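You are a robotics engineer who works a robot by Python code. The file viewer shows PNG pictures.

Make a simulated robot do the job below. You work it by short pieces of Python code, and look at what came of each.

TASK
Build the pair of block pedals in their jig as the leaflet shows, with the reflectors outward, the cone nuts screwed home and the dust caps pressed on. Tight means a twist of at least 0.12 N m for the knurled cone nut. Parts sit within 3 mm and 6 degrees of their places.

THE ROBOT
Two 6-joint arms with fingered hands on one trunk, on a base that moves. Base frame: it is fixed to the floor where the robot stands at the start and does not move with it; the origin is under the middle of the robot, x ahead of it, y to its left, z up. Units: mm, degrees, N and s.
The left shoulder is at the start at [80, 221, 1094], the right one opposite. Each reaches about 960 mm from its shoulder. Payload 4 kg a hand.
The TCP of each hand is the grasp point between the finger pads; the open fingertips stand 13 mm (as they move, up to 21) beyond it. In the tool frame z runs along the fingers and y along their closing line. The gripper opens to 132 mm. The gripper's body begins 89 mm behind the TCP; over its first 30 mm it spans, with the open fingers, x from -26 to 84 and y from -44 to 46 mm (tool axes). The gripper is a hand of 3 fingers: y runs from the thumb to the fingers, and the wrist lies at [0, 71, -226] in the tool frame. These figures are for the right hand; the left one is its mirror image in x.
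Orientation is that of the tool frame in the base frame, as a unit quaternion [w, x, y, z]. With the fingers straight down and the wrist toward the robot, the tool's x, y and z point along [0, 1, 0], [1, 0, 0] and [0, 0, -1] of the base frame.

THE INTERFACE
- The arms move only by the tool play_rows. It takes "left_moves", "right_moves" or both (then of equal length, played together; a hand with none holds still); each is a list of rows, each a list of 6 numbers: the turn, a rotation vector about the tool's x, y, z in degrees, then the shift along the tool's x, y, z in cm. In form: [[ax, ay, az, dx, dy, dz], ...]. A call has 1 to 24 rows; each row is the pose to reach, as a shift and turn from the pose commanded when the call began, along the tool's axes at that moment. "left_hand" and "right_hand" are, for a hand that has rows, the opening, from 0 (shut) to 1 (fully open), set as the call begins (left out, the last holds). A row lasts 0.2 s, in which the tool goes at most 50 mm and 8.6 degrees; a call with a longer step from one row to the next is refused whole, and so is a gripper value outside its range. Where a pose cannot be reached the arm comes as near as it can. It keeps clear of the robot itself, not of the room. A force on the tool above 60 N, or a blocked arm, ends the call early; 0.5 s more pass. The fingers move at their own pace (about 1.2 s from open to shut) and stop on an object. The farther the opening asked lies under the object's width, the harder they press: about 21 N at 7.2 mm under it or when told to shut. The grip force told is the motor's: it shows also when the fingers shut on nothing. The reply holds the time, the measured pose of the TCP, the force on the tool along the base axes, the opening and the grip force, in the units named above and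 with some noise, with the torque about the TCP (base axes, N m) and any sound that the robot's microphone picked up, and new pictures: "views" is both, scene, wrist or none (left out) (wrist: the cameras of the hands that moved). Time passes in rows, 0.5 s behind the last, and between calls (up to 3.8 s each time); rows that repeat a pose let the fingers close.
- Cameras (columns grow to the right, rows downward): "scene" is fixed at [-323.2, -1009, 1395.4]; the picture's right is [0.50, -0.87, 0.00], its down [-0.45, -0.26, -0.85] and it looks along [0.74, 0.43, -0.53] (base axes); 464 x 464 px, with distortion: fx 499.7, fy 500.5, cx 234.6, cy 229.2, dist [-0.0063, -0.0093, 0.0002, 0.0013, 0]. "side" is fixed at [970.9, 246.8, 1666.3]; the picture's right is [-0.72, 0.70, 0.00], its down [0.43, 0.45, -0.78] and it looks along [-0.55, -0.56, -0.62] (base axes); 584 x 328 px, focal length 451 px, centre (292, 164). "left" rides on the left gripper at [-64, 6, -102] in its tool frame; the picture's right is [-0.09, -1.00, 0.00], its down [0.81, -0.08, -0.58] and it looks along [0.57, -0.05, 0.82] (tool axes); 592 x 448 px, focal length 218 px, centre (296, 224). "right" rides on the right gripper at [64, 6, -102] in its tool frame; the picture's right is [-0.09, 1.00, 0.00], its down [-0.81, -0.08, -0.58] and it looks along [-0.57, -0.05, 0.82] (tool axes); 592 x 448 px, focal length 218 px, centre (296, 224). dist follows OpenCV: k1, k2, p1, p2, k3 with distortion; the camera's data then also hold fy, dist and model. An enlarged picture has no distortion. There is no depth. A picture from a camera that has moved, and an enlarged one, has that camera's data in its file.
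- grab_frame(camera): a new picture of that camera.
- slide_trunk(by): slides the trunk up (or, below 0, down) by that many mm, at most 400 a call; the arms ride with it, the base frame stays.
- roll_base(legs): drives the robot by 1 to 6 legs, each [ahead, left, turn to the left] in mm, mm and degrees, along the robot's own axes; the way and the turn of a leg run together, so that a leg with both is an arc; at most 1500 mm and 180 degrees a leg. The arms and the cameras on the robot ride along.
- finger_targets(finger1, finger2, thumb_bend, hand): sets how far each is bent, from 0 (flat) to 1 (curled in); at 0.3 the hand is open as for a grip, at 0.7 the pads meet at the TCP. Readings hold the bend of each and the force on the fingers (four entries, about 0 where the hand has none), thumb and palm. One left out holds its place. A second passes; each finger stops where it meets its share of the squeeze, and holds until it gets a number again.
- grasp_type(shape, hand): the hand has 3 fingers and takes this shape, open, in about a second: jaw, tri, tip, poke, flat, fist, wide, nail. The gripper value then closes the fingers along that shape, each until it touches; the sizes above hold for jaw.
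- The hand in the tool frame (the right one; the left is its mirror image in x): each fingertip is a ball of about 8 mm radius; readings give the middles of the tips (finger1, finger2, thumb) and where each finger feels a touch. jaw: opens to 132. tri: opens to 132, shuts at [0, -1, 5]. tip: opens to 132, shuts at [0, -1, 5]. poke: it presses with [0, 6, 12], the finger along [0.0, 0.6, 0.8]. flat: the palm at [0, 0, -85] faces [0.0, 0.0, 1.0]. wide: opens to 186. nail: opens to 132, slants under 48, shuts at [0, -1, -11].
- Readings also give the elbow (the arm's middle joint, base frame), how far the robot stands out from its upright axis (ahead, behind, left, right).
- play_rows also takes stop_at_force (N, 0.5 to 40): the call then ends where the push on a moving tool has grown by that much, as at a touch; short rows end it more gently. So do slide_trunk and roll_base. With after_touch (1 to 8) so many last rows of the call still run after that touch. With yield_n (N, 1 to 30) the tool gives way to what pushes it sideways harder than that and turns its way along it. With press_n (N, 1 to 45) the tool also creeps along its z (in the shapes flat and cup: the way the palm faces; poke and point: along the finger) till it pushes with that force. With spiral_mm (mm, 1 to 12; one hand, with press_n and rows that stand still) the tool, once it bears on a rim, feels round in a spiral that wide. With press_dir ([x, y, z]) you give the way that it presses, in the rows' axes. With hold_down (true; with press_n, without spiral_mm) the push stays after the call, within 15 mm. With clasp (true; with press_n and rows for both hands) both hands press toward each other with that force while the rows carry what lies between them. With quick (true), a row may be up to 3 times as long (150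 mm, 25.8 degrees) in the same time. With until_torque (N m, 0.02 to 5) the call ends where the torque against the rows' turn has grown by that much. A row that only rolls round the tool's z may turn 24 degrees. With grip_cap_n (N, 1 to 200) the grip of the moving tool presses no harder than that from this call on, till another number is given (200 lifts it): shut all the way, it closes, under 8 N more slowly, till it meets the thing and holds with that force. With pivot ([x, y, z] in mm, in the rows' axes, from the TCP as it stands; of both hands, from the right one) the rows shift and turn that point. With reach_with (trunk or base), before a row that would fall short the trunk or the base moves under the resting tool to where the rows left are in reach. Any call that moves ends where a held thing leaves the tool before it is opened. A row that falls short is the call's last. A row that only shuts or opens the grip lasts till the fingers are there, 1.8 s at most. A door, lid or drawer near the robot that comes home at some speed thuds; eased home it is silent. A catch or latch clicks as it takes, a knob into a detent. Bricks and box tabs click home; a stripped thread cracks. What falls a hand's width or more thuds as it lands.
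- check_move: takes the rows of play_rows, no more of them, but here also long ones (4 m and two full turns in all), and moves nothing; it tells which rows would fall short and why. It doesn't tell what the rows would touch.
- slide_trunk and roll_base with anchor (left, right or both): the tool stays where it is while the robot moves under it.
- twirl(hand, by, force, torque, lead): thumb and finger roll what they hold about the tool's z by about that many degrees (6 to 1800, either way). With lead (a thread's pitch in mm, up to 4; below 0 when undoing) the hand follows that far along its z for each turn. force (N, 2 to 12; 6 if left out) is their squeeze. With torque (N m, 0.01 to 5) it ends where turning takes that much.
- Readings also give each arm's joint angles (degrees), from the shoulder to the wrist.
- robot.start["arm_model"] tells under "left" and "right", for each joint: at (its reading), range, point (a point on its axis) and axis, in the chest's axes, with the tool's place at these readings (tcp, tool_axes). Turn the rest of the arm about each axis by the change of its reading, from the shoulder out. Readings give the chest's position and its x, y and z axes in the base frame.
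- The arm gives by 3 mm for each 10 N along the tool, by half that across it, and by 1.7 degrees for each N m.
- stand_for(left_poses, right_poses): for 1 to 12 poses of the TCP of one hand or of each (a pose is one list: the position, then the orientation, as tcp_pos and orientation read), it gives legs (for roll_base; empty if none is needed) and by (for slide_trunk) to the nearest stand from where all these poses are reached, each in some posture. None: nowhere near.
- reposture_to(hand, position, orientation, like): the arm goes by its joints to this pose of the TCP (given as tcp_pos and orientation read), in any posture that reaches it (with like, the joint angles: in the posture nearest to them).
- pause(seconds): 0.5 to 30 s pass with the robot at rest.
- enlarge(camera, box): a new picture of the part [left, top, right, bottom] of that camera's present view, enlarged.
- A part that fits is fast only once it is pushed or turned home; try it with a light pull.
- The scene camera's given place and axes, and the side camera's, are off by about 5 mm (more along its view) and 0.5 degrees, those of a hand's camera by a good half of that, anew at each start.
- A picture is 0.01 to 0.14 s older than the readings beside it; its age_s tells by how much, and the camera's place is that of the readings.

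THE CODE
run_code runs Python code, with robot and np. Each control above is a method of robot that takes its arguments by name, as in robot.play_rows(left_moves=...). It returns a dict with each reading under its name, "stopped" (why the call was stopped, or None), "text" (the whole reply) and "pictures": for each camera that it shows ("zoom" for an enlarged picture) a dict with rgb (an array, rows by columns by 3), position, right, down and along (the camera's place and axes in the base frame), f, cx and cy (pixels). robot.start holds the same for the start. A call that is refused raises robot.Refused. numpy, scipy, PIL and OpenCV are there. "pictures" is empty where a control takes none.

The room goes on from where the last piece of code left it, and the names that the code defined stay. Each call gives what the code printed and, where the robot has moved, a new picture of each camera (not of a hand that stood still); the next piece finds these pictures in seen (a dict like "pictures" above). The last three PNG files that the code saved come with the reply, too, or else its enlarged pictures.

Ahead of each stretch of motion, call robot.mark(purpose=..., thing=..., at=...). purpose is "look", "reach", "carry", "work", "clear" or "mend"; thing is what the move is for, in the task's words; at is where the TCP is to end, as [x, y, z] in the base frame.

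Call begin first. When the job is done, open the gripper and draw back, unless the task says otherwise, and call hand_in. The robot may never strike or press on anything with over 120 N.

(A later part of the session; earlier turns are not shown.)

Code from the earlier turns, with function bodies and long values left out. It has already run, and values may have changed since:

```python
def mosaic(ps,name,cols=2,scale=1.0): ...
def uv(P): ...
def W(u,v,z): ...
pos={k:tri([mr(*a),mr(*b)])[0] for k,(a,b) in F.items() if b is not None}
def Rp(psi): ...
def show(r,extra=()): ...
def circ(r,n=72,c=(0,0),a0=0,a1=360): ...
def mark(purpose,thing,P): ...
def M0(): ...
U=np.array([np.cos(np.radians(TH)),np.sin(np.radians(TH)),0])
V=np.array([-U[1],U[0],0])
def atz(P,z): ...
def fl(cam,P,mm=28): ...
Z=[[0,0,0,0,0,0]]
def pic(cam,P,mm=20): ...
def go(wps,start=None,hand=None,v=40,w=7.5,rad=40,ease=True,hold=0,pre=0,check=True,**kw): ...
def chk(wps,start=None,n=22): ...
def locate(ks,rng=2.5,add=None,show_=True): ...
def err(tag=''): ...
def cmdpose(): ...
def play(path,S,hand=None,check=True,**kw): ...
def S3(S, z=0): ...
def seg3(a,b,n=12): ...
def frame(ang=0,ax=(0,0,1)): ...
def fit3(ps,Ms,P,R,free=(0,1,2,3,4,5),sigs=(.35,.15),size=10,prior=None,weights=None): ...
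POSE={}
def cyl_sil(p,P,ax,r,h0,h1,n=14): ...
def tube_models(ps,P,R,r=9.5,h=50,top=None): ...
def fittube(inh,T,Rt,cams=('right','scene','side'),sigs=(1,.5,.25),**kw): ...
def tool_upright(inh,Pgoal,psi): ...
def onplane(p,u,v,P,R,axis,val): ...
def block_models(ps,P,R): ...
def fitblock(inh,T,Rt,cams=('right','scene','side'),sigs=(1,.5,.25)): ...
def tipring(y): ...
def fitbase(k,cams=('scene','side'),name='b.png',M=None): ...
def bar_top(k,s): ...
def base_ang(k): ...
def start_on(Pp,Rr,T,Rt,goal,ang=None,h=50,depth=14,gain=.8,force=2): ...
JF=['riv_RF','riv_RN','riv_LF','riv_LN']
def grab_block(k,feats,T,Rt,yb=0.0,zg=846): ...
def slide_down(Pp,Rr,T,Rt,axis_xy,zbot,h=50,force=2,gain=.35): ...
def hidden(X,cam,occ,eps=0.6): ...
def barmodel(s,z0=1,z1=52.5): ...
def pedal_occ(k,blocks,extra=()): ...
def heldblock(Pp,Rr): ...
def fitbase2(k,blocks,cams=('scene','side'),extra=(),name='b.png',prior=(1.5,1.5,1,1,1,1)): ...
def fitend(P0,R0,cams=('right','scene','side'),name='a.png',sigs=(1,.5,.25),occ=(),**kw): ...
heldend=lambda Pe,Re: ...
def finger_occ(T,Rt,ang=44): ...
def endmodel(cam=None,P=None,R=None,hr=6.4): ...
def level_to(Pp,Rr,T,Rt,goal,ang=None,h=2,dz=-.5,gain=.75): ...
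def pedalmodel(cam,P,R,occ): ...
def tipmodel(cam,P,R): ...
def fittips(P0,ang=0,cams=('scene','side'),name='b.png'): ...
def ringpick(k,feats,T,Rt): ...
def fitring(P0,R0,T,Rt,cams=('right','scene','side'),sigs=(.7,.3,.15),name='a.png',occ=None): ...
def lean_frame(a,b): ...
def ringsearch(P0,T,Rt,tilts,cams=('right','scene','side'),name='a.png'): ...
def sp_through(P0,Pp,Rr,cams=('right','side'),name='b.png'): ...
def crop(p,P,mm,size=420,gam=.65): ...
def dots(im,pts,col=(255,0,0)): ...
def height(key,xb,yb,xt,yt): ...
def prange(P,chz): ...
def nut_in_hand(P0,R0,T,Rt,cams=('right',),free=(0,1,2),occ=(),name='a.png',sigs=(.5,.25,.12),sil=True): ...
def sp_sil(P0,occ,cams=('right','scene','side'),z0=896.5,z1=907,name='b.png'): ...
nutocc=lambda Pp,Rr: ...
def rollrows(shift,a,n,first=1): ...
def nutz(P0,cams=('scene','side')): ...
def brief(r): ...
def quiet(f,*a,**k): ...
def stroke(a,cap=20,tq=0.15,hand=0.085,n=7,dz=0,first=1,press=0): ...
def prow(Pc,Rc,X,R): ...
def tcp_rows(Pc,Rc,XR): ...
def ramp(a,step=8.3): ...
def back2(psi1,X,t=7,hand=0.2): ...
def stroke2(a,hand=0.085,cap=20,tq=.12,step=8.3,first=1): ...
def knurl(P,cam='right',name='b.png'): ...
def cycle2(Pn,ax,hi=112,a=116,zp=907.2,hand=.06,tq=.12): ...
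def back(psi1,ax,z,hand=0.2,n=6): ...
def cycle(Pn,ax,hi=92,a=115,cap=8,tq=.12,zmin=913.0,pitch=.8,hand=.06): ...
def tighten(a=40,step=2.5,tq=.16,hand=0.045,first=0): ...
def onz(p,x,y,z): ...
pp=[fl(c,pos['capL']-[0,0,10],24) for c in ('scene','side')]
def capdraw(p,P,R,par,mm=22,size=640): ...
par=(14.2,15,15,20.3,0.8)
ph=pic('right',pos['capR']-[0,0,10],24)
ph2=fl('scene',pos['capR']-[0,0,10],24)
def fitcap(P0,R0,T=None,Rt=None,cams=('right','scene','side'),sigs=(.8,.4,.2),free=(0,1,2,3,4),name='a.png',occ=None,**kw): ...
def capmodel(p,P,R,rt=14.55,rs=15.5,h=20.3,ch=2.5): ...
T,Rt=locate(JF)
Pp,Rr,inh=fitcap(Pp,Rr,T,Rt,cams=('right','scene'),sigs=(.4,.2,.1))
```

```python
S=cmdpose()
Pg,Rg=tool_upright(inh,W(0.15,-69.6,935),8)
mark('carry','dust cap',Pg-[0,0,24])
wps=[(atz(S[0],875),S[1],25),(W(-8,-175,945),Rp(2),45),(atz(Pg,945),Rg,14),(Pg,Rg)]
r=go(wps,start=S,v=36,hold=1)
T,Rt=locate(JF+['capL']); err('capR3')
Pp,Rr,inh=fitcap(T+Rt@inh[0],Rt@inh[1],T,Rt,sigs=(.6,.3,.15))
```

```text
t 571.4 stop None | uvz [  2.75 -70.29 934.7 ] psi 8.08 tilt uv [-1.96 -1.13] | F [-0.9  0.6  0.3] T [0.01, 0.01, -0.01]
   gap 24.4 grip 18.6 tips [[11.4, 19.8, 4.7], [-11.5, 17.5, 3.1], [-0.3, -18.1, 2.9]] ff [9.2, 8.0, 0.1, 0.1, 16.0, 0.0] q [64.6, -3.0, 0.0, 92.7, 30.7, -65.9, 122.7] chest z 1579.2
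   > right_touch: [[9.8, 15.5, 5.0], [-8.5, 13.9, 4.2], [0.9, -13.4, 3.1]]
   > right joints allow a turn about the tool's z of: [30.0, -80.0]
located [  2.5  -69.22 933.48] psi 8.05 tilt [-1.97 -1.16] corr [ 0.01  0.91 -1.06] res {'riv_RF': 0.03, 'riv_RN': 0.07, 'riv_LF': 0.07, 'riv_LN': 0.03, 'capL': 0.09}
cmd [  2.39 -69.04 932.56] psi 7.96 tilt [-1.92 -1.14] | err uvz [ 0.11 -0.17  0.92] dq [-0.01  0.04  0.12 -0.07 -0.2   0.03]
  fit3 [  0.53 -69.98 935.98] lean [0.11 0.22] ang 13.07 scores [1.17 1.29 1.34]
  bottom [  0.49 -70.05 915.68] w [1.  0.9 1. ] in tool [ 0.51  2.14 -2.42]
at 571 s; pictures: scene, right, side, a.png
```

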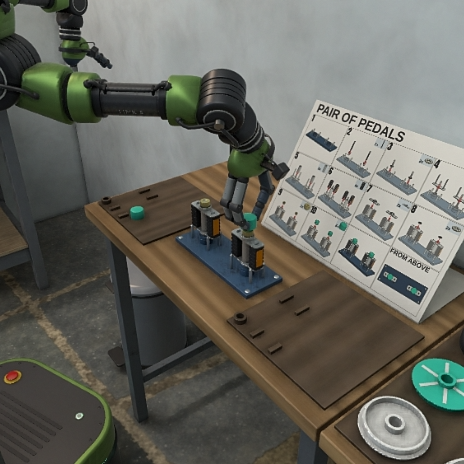

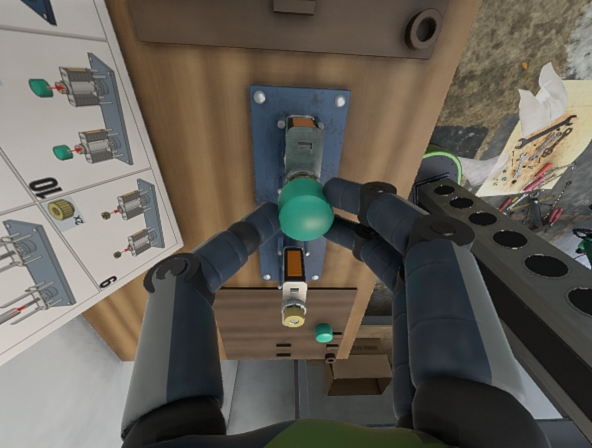

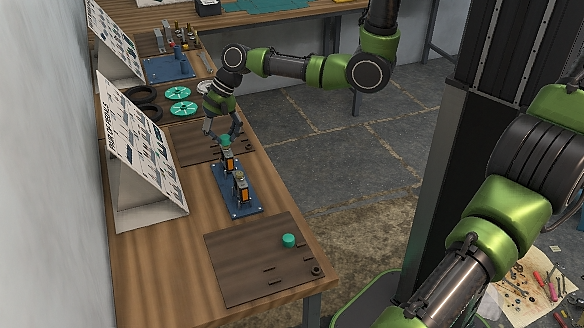

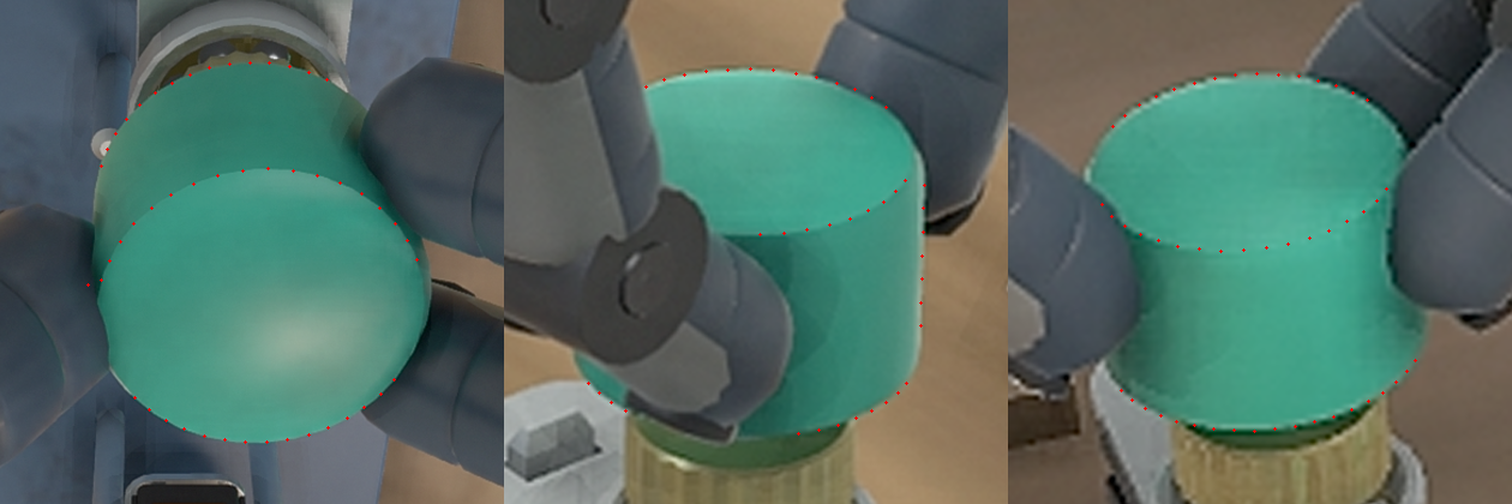

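```python
print([ (k,uv(POSE[k][0])) for k in ('endL','endR')])
occ=finger_occ(T,Rt)+[('cyl',Pp-10*Rr[:,2],Rr,15.6,10.2),('cyl',W(0.2,-69.5,904.5),frame(0),10.4,4.5)]
PE,RE=fitend(*POSE['endR'],occ=occ,sigs=(.6,.3,.15),name='b.png')
ax=np.array([uv(PE)[0],uv(PE)[1]])
d=W(ax[0],ax[1],919.3)-Pp; print('d',d@U,d@V,d[2])
mark('carry','dust cap',T+d-[0,0,8])
r=go([(T+d*np.array([1,1,.3]),Rt,3),(T+d,Rt)],start=(T,Rt),v=5,stop_at_force=4)
T,Rt=locate(JF+['capL'])
Pp,Rr,inh=fitcap(T+Rt@inh[0],Rt@inh[1],T,Rt,sigs=(.6,.3,.15))
```

```text
[('endL', array([  0.18,  70.41, 890.59])), ('endR', array([ -0.08, -69.41, 890.66]))]
  fit3 [  0.05 -69.75 890.51] lean [-0.04 -0.01] ang 0.09 scores [0.8  1.13 1.42]
d -0.4795094614920809 0.23121061409924426 -16.680504984101617
t 573.2 stop None | uvz [  1.14 -68.26 915.5 ] psi 8.08 tilt uv [-1.96 -1.13] | F [-0.45  0.57  1.4 ] T [-0.01, 0.01, -0.03]
   gap 24.4 grip 18.7 tips [[11.4, 19.8, 4.7], [-11.5, 17.5, 3.1], [-0.3, -18.1, 2.9]] ff [9.4, 7.9, 0.0, 0.0, 16.3, 0.1] q [64.6, -2.7, 0.0, 89.2, 31.5, -63.2, 120.9] chest z 1579.6
   > right_touch: [[9.1, 14.8, 5.1], [-8.1, 13.5, 3.6], [0.9, -12.7, 3.1]]
   > right joints allow a turn about the tool's z of: [30.0, -90.0]
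located [  2.07 -68.26 915.28] psi 8.07 tilt [-2.01 -1.25] corr [ 0.2  -0.05 -0.39] res {'riv_RF': 0.13, 'riv_RN': 0.11, 'riv_LF': 0.05, 'riv_LN': 0.06, 'capL': 0.1}
  fit3 [  0.09 -68.85 917.56] lean [0.06 0.69] ang 13.09 scores [1.28 1.1  1.15]
  bottom [  0.07 -69.1  897.27] w [1.   0.84 1.  ] in tool [ 0.35  2.13 -2.2 ]
at 573 s; pictures: scene, right, side, b.png, a.png
```

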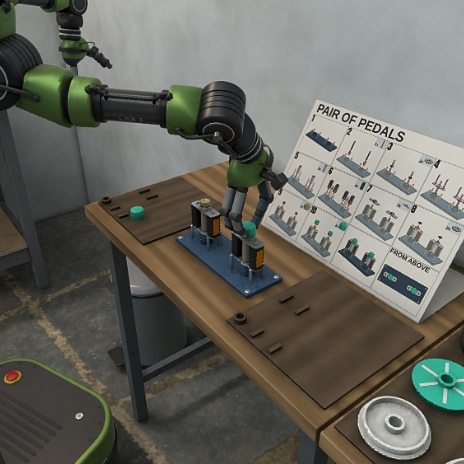

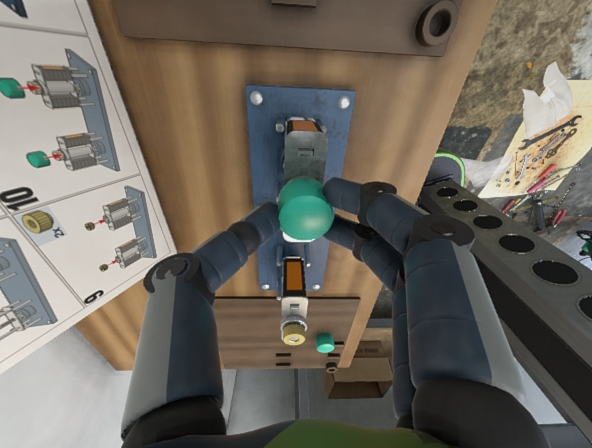

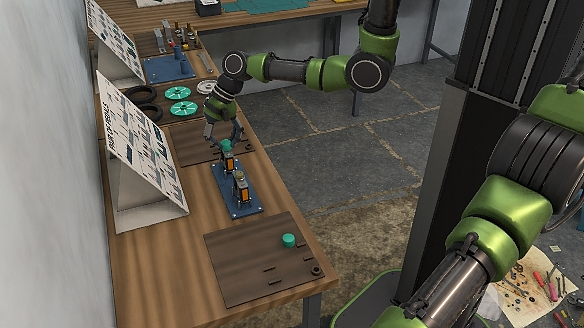

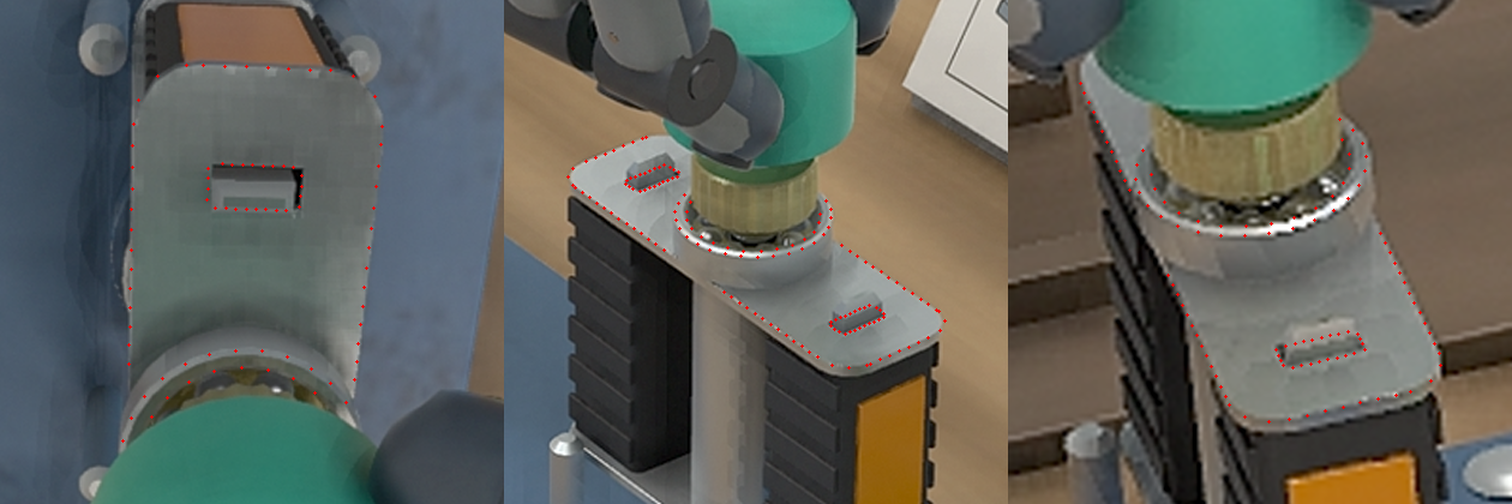

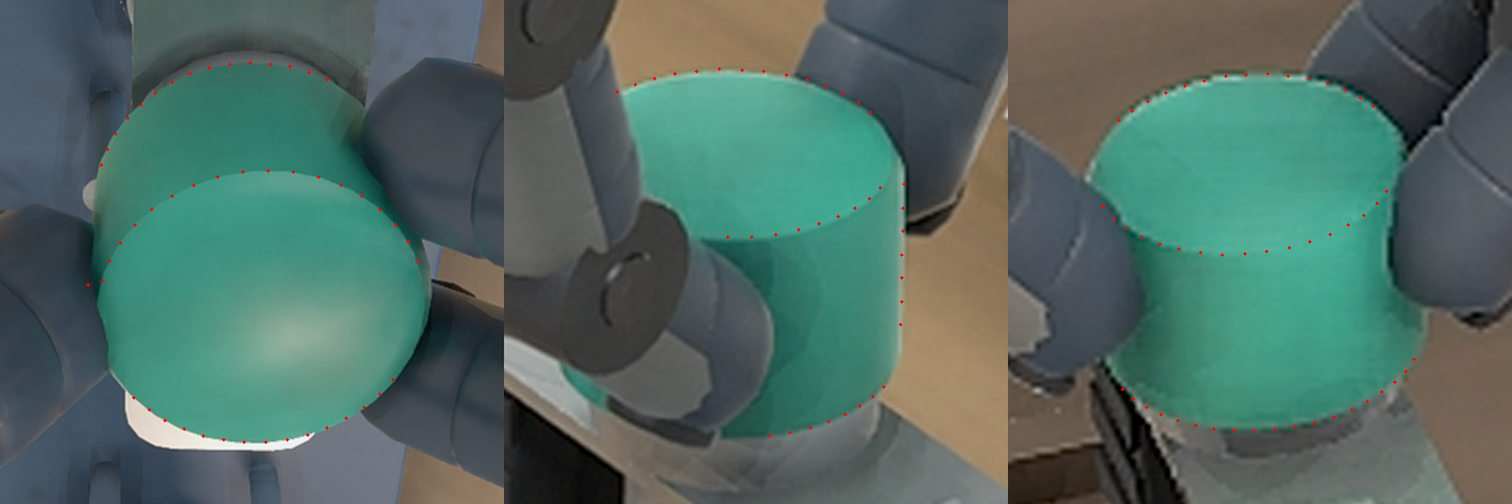

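```python
mark('work','dust cap',T-[0,0,7])
dv=-0.9*V
path=[(T+dv-[0,0,z],Rt) for z in (0,1,2,3,4,5,6,7,8)]
r=play(path,(T,Rt),stop_at_force=8)
T,Rt=locate(JF+['capL'])
Pp,Rr,inh=fitcap(T+Rt@inh[0],Rt@inh[1],T,Rt,sigs=(.6,.3,.15))
```

```text
t 576.0 stop None | uvz [  2.   -68.76 908.5 ] psi 8.08 tilt uv [-1.96 -1.13] | F [-0.65 -0.27  3.3 ] T [0.04, 0.02, 0.0]
   gap 22.9 grip 14.8 tips [[12.2, 18.3, 4.3], [-11.5, 17.9, 4.9], [0.4, -15.6, 1.9]] ff [7.8, 8.0, 0.1, 0.0, 13.0, 0.1] q [64.7, -2.3, 0.0, 87.5, 31.8, -62.1, 120.1] chest z 1579.6
   > right_touch: [[7.5, 14.6, 4.3], [-8.8, 13.7, 5.6], [1.0, -12.0, 1.9]]
   > right joints allow a turn about the tool's z of: [30.0, -100.0]
   > heard: snap
located [  2.29 -69.58 907.42] psi 8.02 tilt [-2.   -1.15] corr [-0.45 -0.6  -0.9 ] res {'riv_RF': 0.05, 'riv_RN': 0.11, 'riv_LF': 0.11, 'riv_LN': 0.08}
  fit3 [ -0.08 -70.36 910.69] lean [-0.53 -0.13] ang 13.04 scores [1.17 1.22 1.12]
  bottom [  0.11 -70.31 890.39] w [1.   0.84 1.  ] in tool [ 0.49  2.57 -3.17]
at 576 s; pictures: scene, right, side, a.png
```

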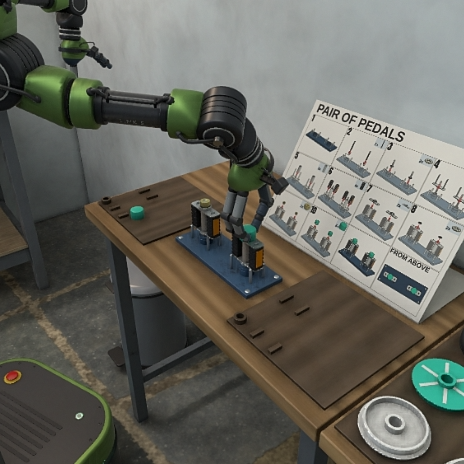

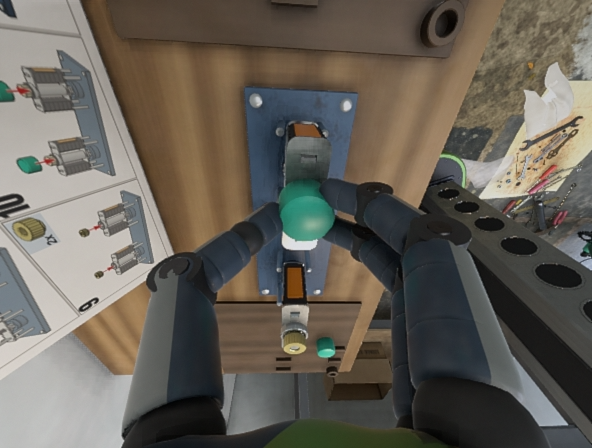

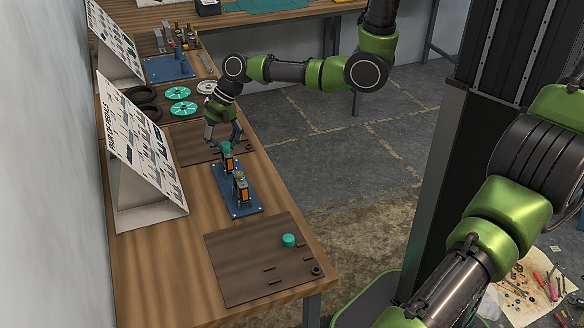

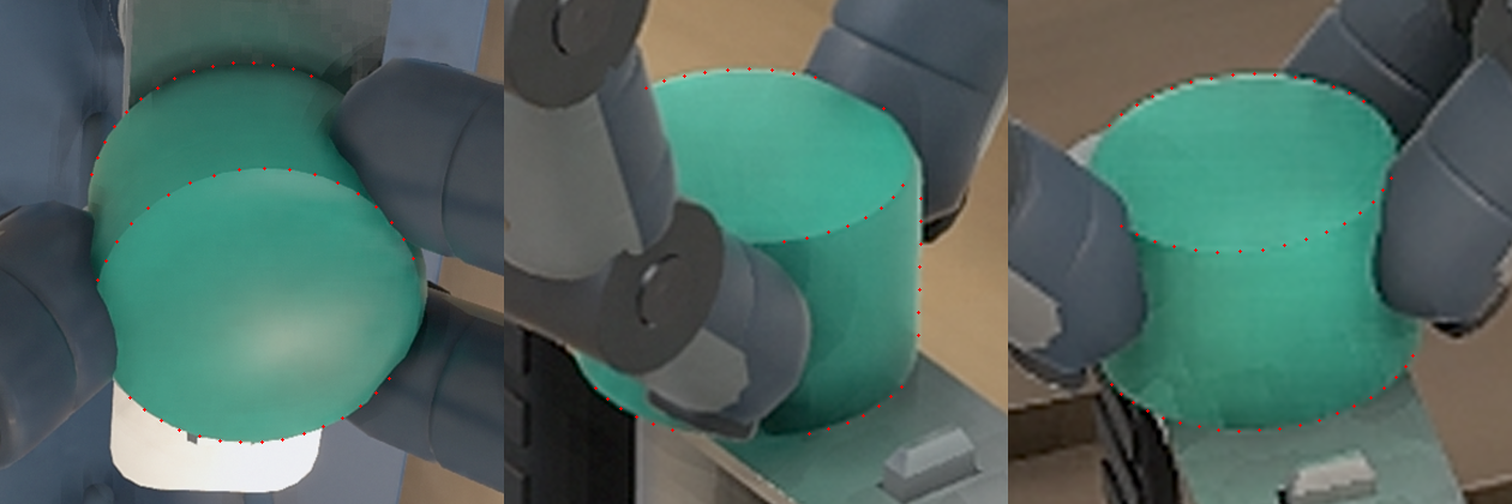

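```python
r=play([(T+[0,0,1.2],Rt)]+[(T+[0,0,2.4],Rt)]*3,(T,Rt))
T,Rt=locate(JF+['capL'])
Pp,Rr,inh=fitcap(T+Rt@inh[0],Rt@inh[1],T,Rt,sigs=(.6,.3,.15))
occ=finger_occ(T,Rt)+[('cyl',Pp-10*Rr[:,2],Rr,15.9,10.4)]
PE,RE=fitend(PE,RE,occ=occ,sigs=(.6,.3,.15),name='b.png')
```

```text
t 577.4 stop None | uvz [  2.97 -69.01 910.1 ] psi 8.08 tilt uv [-1.96 -1.13] | F [-0.15  0.37 -0.6 ] T [0.0, 0.0, -0.03]
   gap 20.8 grip 10.1 tips [[12.3, 17.8, 5.3], [-12.2, 17.3, 4.4], [0.0, -16.7, 3.4]] ff [5.0, 5.0, 0.1, 0.0, 8.0, 0.1] q [64.7, -2.4, 0.0, 88.0, 31.8, -62.5, 120.3] chest z 1579.5
   > right_mean force: [0.3, 0.27, -1.06]
   > right_touch: [[7.6, 16.4, 4.6], [-8.3, 14.1, 4.4], [1.3, -12.8, 3.4]]
   > right joints allow a turn about the tool's z of: [30.0, -100.0]
located [  2.29 -69.54 909.13] psi 8.06 tilt [-2.03 -1.13] corr [-0.78 -0.1  -0.85] res {'riv_RF': 0.03, 'riv_RN': 0.06, 'riv_LF': 0.04, 'riv_LN': 0.06}
  fit3 [ -0.24 -70.22 911.45] lean [-1.12  0.19] ang 13.08 scores [1.14 1.11 1.04]
  bottom [  0.15 -70.29 891.15] w [1.   0.84 1.  ] in tool [ 0.36  2.69 -2.21]
  fit3 [  0.6  -70.37 890.63] lean [-0.71 -1.25] ang -1.05 scores [1.06 0.87 1.03]
at 577 s; pictures: scene, side, a.png, b.png
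```

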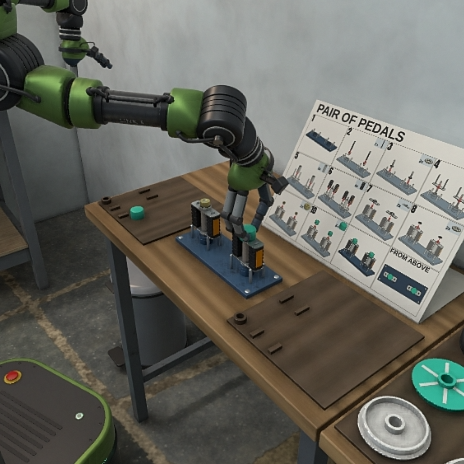

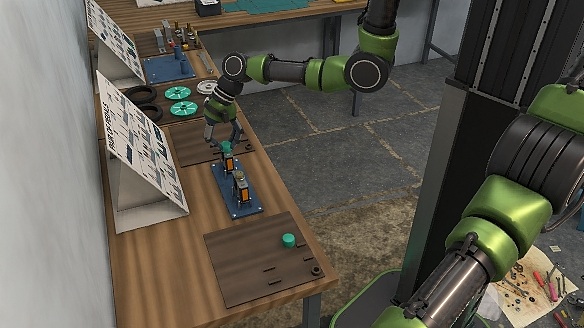

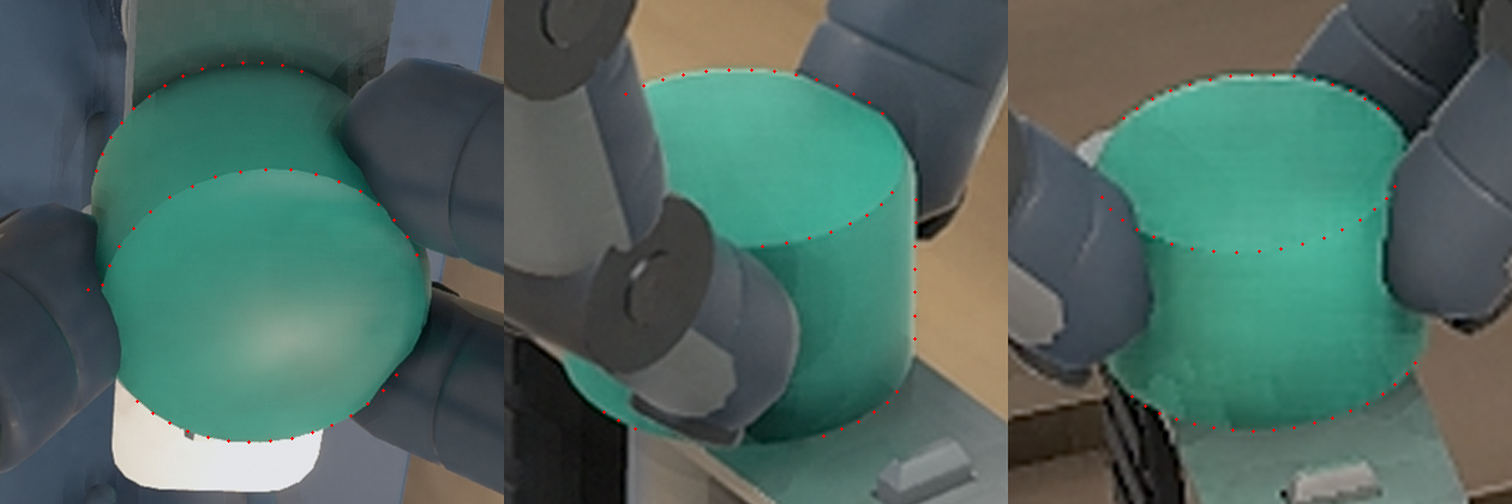

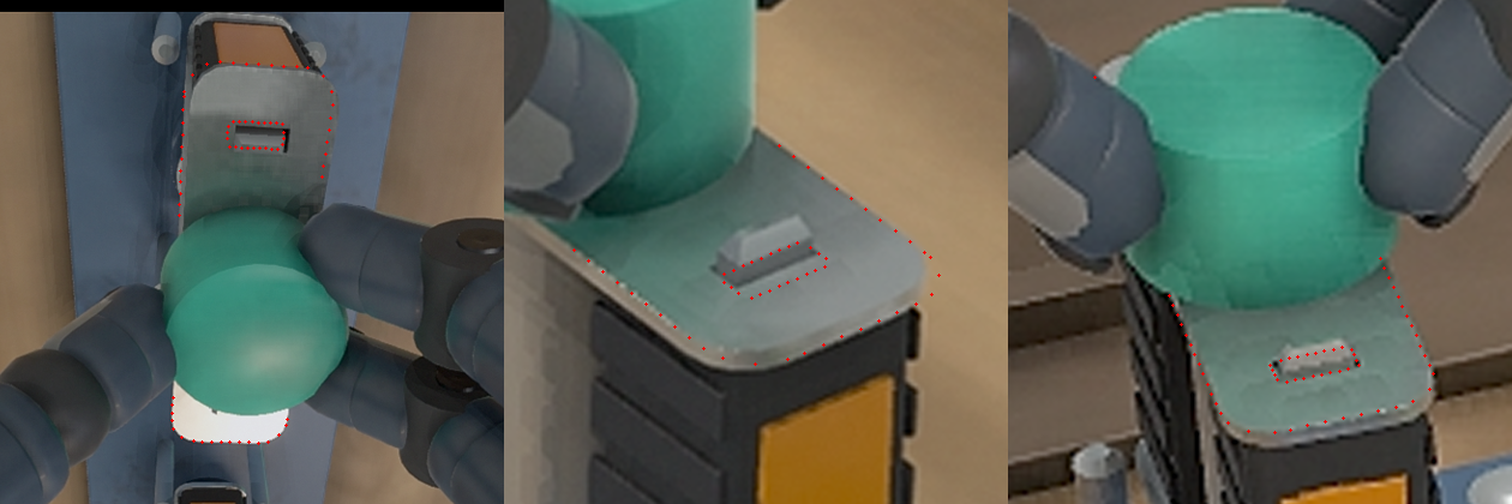

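```python
PE,RE=fitend(W(0,-70.2,891.3),frame(0),occ=occ,sigs=(.5,.25,.15),name='b.png')
```

```text
fit3 [  0.6  -70.4  890.63] lean [-0.69 -1.23] ang -1.06 scores [1.07 0.86 1.  ]
at 577 s; pictures: b.png
```

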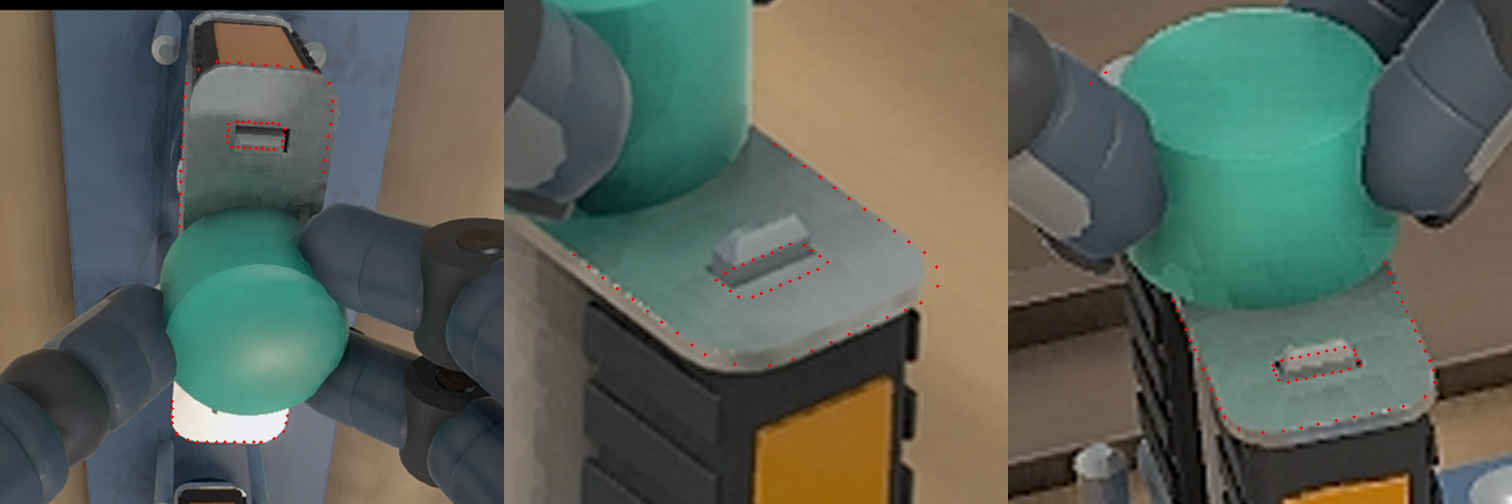

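```python
r=play([(T-[0,0,1.5],Rt)]*2,(T,Rt))
mark('clear','dust cap',atz(T,950))
r=show(robot.play_rows(right_moves=Z*2,right_hand=0.32))
ims=[]
for c in ('scene','side'):
    p=fl(c,pos['capL']-[0,0,14],62); im,pr,ry=crop(p,pos['capL']-[0,0,14],60,600)
    for u_ in range(-130,-20,10):
        for v_ in range(210,310,10): dots(im,pr(W(u_,v_,812)),(255,255,0) if (u_==-90 or v_==260) else (255,0,0))
    ims.append(im)
mosaic(ims,'a.png',2,1.0)
S=cmdpose()
for psi in (70,75,80):
    G=pos['capL']-Rp(psi)@np.array([0,2,0])
    wps=[(W(2,-69.5,955),Rp(10),18),(W(15,185,950),Rp(psi-8),60),(atz(G,900),Rp(psi),25),(atz(G,850),Rp(psi))]
    print(psi,chk(wps,S), chk([(atz(G,824),Rp(psi))] and wps[:-1]+[(atz(G,823),Rp(psi))],S))
```

```text
t 578.2 stop None | uvz [  2.52 -68.44 909.  ] psi 8.08 tilt uv [-1.96 -1.13] | F [-0.18 -0.08  0.2 ] T [0.0, 0.01, 0.0]
   gap 20.7 grip 8.9 tips [[12.3, 17.8, 5.3], [-12.4, 16.7, 4.0], [0.0, -16.7, 3.4]] ff [4.5, 4.3, 0.1, 0.0, 6.6, 0.0] q [64.6, -2.4, 0.0, 87.8, 31.7, -62.3, 120.3] chest z 1579.6
   > right_touch: [[8.1, 16.9, 4.8], [-8.7, 13.6, 4.1], [1.8, -11.9, 3.4]]
   > right joints allow a turn about the tool's z of: [30.0, -100.0]
t 579.6 stop None | uvz [  2.52 -68.44 909.  ] psi 8.08 tilt uv [-1.96 -1.13] | F [-0.82  0.42 -0.5 ] T [0.03, 0.0, 0.02]
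   gap 41.5 grip 0.1 tips [[12.2, 28.9, 5.2], [-12.0, 29.0, 5.0], [-0.6, -30.8, 3.7]] ff [0.0, 0.1, 0.0, 0.1, 0.0, 0.0] q [64.6, -2.4, 0.0, 87.8, 31.8, -62.3, 120.3] chest z 1579.5
   > right_mean force: [-0.16, -0.2, 0.23]
   > right joints allow a turn about the tool's z of: [30.0, -100.0]
70 every row is in reach /13 every row is in reach /14
75 every row is in reach /14 every row is in reach /14
80 every row is in reach /14 every row is in reach /15
at 580 s; pictures: scene, right, side, a.png
```

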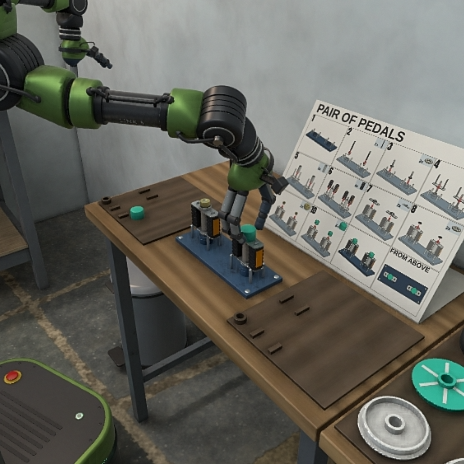

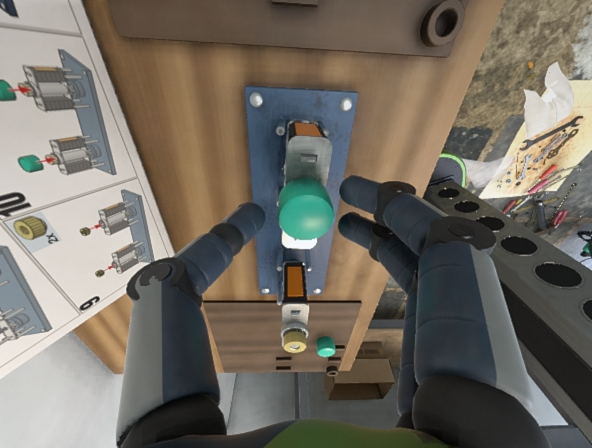

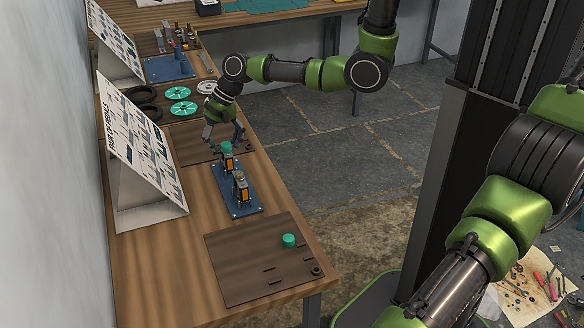

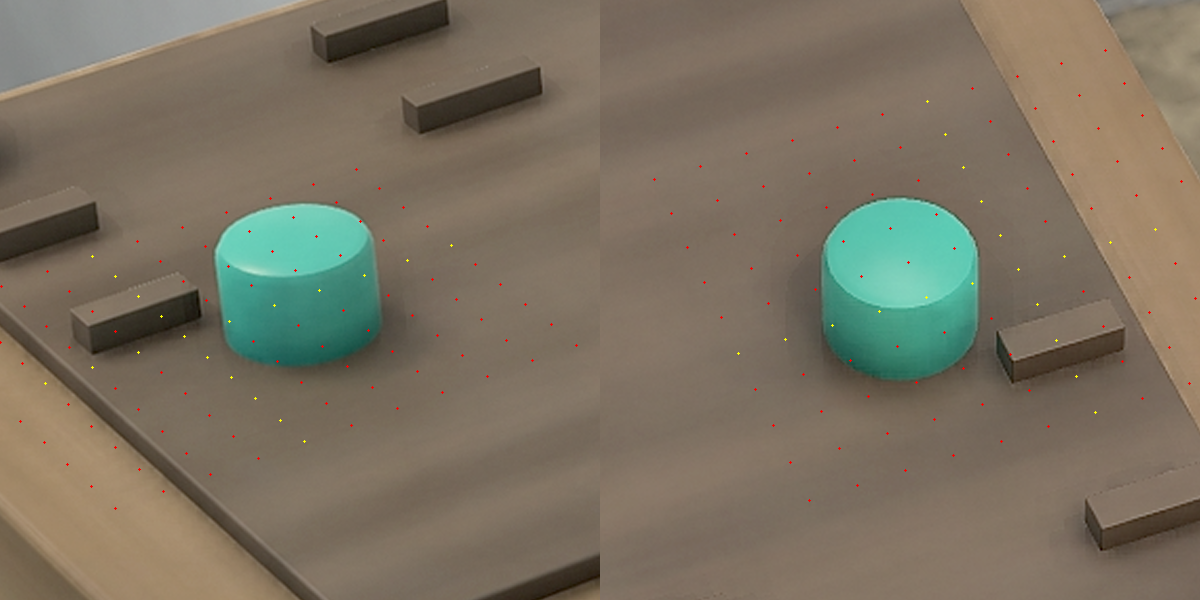

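```python
T,Rt=locate(JF+['capL'])
CR,RR,_=fitcap(W(0,-70,910.8),frame(0),T,Rt,sigs=(.6,.3,.15),name='b.png')
S=cmdpose(); psi=70
G=pos['capL']-Rp(psi)@np.array([0,2,0])
wps=[(W(2,-69.5,955),Rp(10),18),(W(15,185,950),Rp(psi-8),60),(atz(G,900),Rp(psi),25),(atz(G,850),Rp(psi))]
mark('reach','dust cap',atz(G,825.5))
r=go(wps,start=S,v=42,hold=1)
T,Rt=locate(['capL']); err('capL1')
print('cap in tool',Rt.T@(pos['capL']-T))
```

```text
located [  2.53 -69.02 908.66] psi 8.05 tilt [-1.98 -1.21] corr [-0.42 -0.33 -0.13] res {'riv_RF': 0.05, 'riv_RN': 0.12, 'riv_LF': 0.03, 'riv_LN': 0.05, 'capL': 0.04}
  fit3 [  0.18 -69.8  910.86] lean [-0.27  0.16] ang 0.00 scores [1.02 1.05 1.11]
  bottom [  0.28 -69.86 890.56] w [1 1 1] in tool [ 0.48  2.51 -2.11]
t 583.1 stop None | uvz [-63.34 260.67 849.5 ] psi 69.97 tilt uv [-0.11 -0.  ] | F [-0.35  0.07  0.3 ] T [0.02, -0.03, 0.03]
   gap 42.2 grip 0.0 tips [[12.2, 28.9, 5.2], [-12.0, 29.0, 5.0], [-0.6, -30.8, 3.7]] ff [0.0, 0.0, 0.0, 0.0, 0.0, 0.0] q [16.1, -17.4, 0.0, 90.9, 41.5, -60.5, 99.6] chest z 1577.5
   > right joints allow a turn about the tool's z of: [40.0, -300.0]
located [-64.24 260.56 850.02] psi 69.93 tilt [-0.11  0.04] corr [-0.93  0.15  0.34] res {'capL': 0.07}
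cmd [-63.69 260.65 849.97] psi 69.99 tilt [ 0.02 -0.01] | err uvz [-0.55 -0.09  0.06] dq [ 0.06 -0.03  0.03  0.02 -0.1   0.08]
cap in tool [-0.01  1.85 24.09]
at 583 s; pictures: scene, right, side, b.png
```

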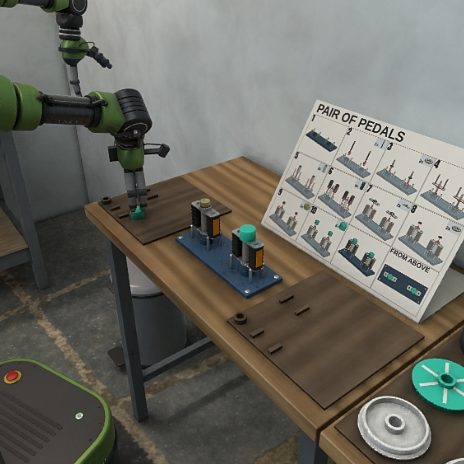

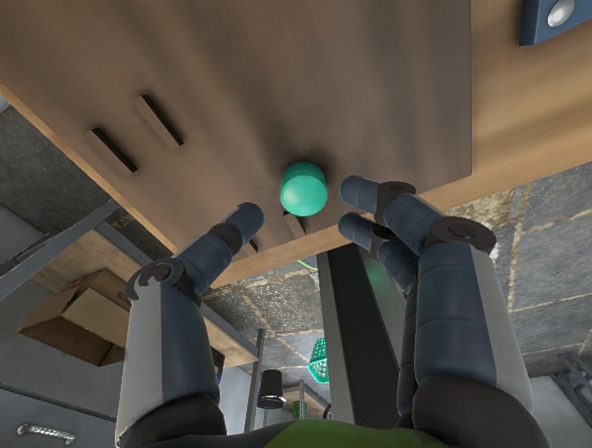

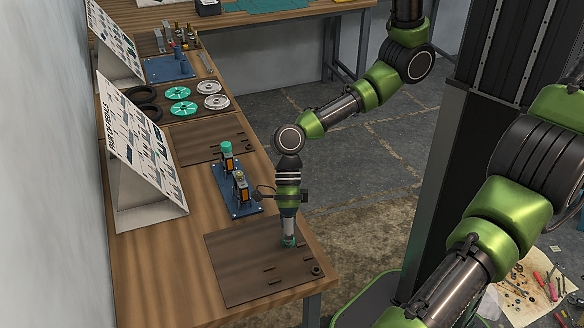

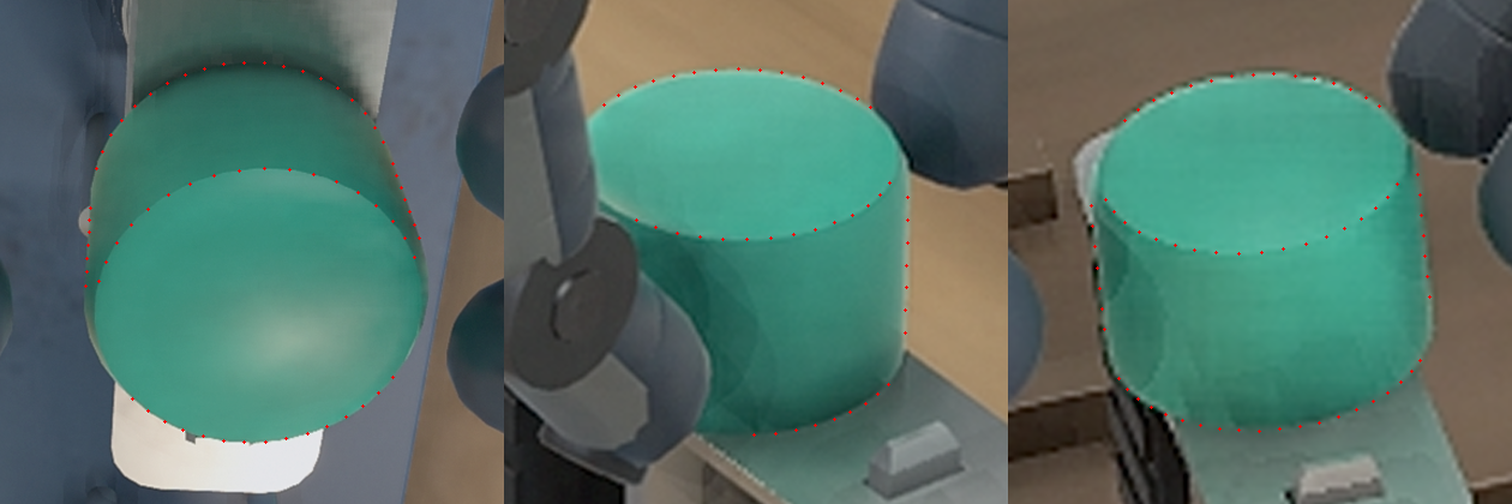

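```python
r=go([(atz(T,826.2),Rt)],start=(T,Rt),v=13,hand=0.275)
T,Rt=locate(['capL']); c=Rt.T@(pos['capL']-T); print('cap in tool',c)
if abs(c[0])<1.3 and abs(c[1]-1.8)<1.5 and -2<c[2]<1.6:
    r=show(robot.play_rows(right_moves=Z*2,right_hand=0.135,grip_cap_n=20))
    T,Rt=locate(['riv_LF','riv_LN'])
    Pp,Rr,inh=fitcap(pos['capL']+[0,0,.7],frame(0),T,Rt,sigs=(.8,.4,.15))
```

```text
t 584.5 stop None | uvz [-63.03 260.69 825.7 ] psi 69.97 tilt uv [-0.11 -0.  ] | F [ 0.27  0.65 -0.2 ] T [-0.03, 0.0, 0.01]
   gap 36.3 grip 0.0 tips [[11.6, 25.8, 4.7], [-12.3, 25.9, 4.3], [0.3, -27.8, 4.1]] ff [0.0, 0.0, 0.0, 0.1, 0.0, 0.0] q [16.0, -15.8, 0.0, 85.2, 43.1, -57.5, 96.5] chest z 1577.5
   > right joints allow a turn about the tool's z of: [40.0, -300.0]
located [-63.67 261.12 826.31] psi 69.97 tilt [-0.13 -0.  ] corr [-0.62  0.36  0.46] res {'capL': 0.07}
cap in tool [-0.41  2.56  0.38]
t 586.4 stop None | uvz [-63.55 262.21 824.7 ] psi 69.97 tilt uv [-0.23 -0.01] | F [ 0.69 -0.36  0.6 ] T [0.01, 0.04, 0.03]
   gap 23.8 grip 12.7 tips [[11.8, 17.0, 5.4], [-12.3, 20.3, 4.9], [0.2, -18.8, 2.9]] ff [6.1, 7.2, 0.1, 0.0, 12.6, 0.1] q [16.0, -15.8, 0.0, 85.2, 43.1, -57.5, 96.4] chest z 1577.4
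   > right_mean force: [0.15, 0.02, 0.12]
   > right_touch: [[8.2, 13.6, 4.3], [-9.0, 13.8, 4.9], [-0.7, -13.3, 3.5]]
   > right joints allow a turn about the tool's z of: [40.0, -300.0]
located [-63.47 262.2  824.99] psi 69.96 tilt [-0.15  0.01] corr [0. 0. 0.] res {}
  fit3 [-64.55 260.84 826.27] lean [ 0.16 -3.73] ang 0.01 scores [1.41 0.67 1.19]
  bottom [-64.6  262.16 806.01] w [1.   0.23 0.38] in tool [-0.55  1.65 -1.27]
at 586 s; pictures: scene, right, side, a.png
```

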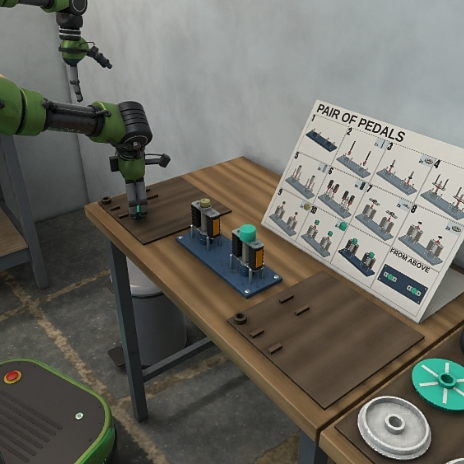

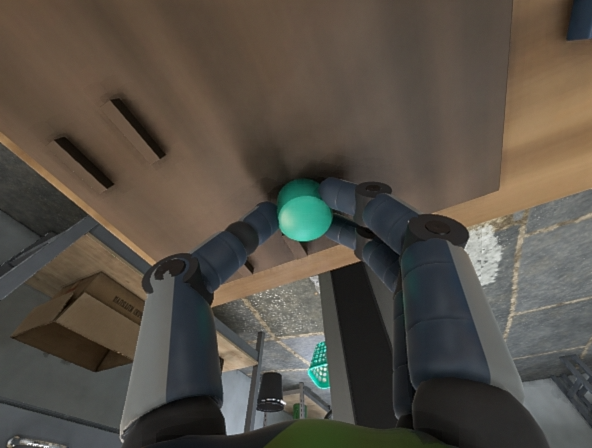

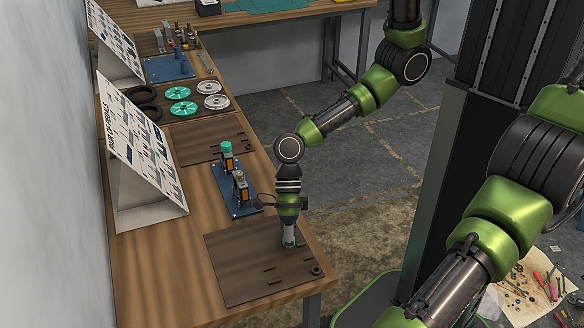

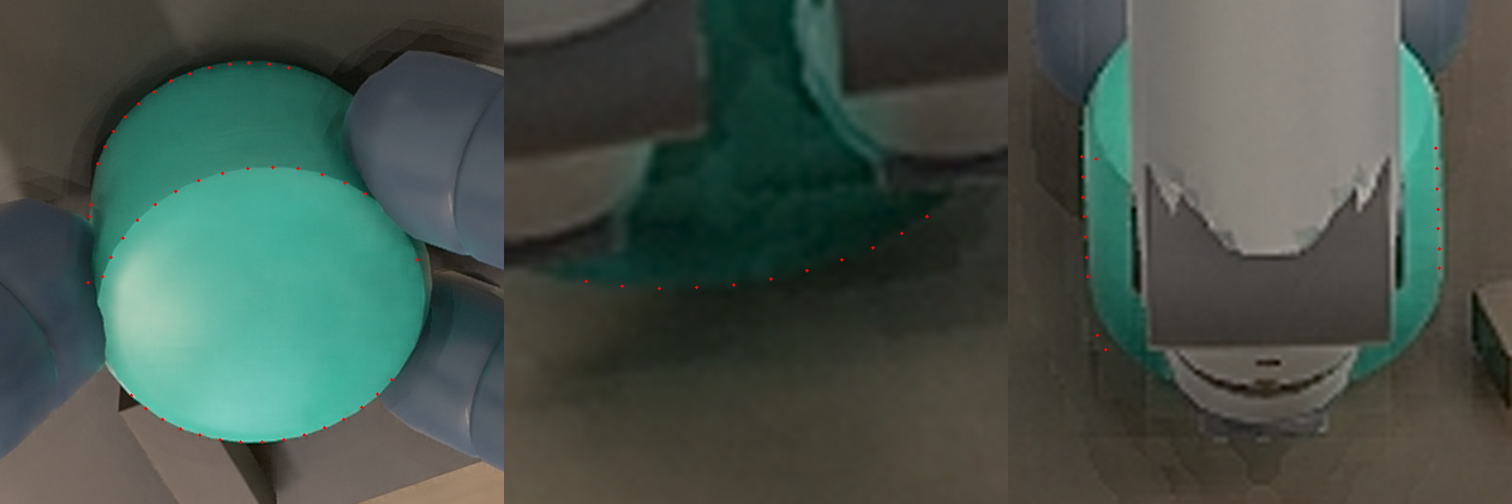

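```python
S=cmdpose()
Pg,Rg=tool_upright(inh,W(0.1,70.1,935),22)
wps=[(atz(S[0],885),S[1],25),(W(8,185,945),Rp(60),50),(atz(Pg,947),Rg,14),(Pg,Rg)]
print(chk(wps,S))
mark('carry','dust cap',Pg-[0,0,24])
r=go(wps,start=S,v=36,hold=1)
T,Rt=locate(JF); err('capL3')
Pp,Rr,inh=fitcap(T+Rt@inh[0],Rt@inh[1],T,Rt,sigs=(.8,.4,.15))
occ=finger_occ(T,Rt)+[('cyl',Pp-10*Rr[:,2],Rr,15.6,10.2),('cyl',W(0.1,70,904.5),frame(0),10.4,4.5)]
PE,RE=fitend(*POSE['endL'],occ=occ,sigs=(.6,.3,.15),name='b.png')
```

```text
every row is in reach /10
t 589.6 stop None | uvz [  3.08  69.18 934.2 ] psi 21.87 tilt uv [-2.81 -2.55] | F [-1.07 -0.55 -0.1 ] T [-0.02, 0.02, 0.03]
   gap 24.0 grip 12.1 tips [[12.6, 17.3, 5.6], [-11.6, 18.6, 5.2], [-0.2, -20.6, 2.8]] ff [5.6, 6.8, 0.1, 0.1, 11.7, 0.0] q [45.0, -12.5, 0.0, 102.1, 26.8, -63.7, 128.6] chest z 1577.5
   > right_touch: [[8.3, 13.0, 4.4], [-9.3, 14.4, 4.2], [-0.9, -14.0, 3.3]]
   > right joints allow a turn about the tool's z of: [30.0, -80.0]
located [  2.49  69.36 934.26] psi 21.88 tilt [-2.82 -2.62] corr [-0.67  0.29  0.  ] res {'riv_LF': 0.06}
cmd [  1.5   70.39 933.76] psi 21.97 tilt [-2.75 -2.5 ] | err uvz [ 0.99 -1.04  0.5 ] dq [-0.01  0.19 -0.07 -0.21 -0.09  0.17]
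  fit3 [  1.23  69.52 935.61] lean [0.56 1.73] ang -48.02 scores [1.24 1.18 1.26]
  bottom [  1.03  68.91 915.32] w [1.   0.78 1.  ] in tool [-0.59  1.19 -1.28]
  fit3 [  0.19  70.32 890.55] lean [ 0.02 -0.03] ang 0.32 scores [0.81 1.35 1.32]
at 590 s; pictures: scene, right, side, a.png, b.png
```

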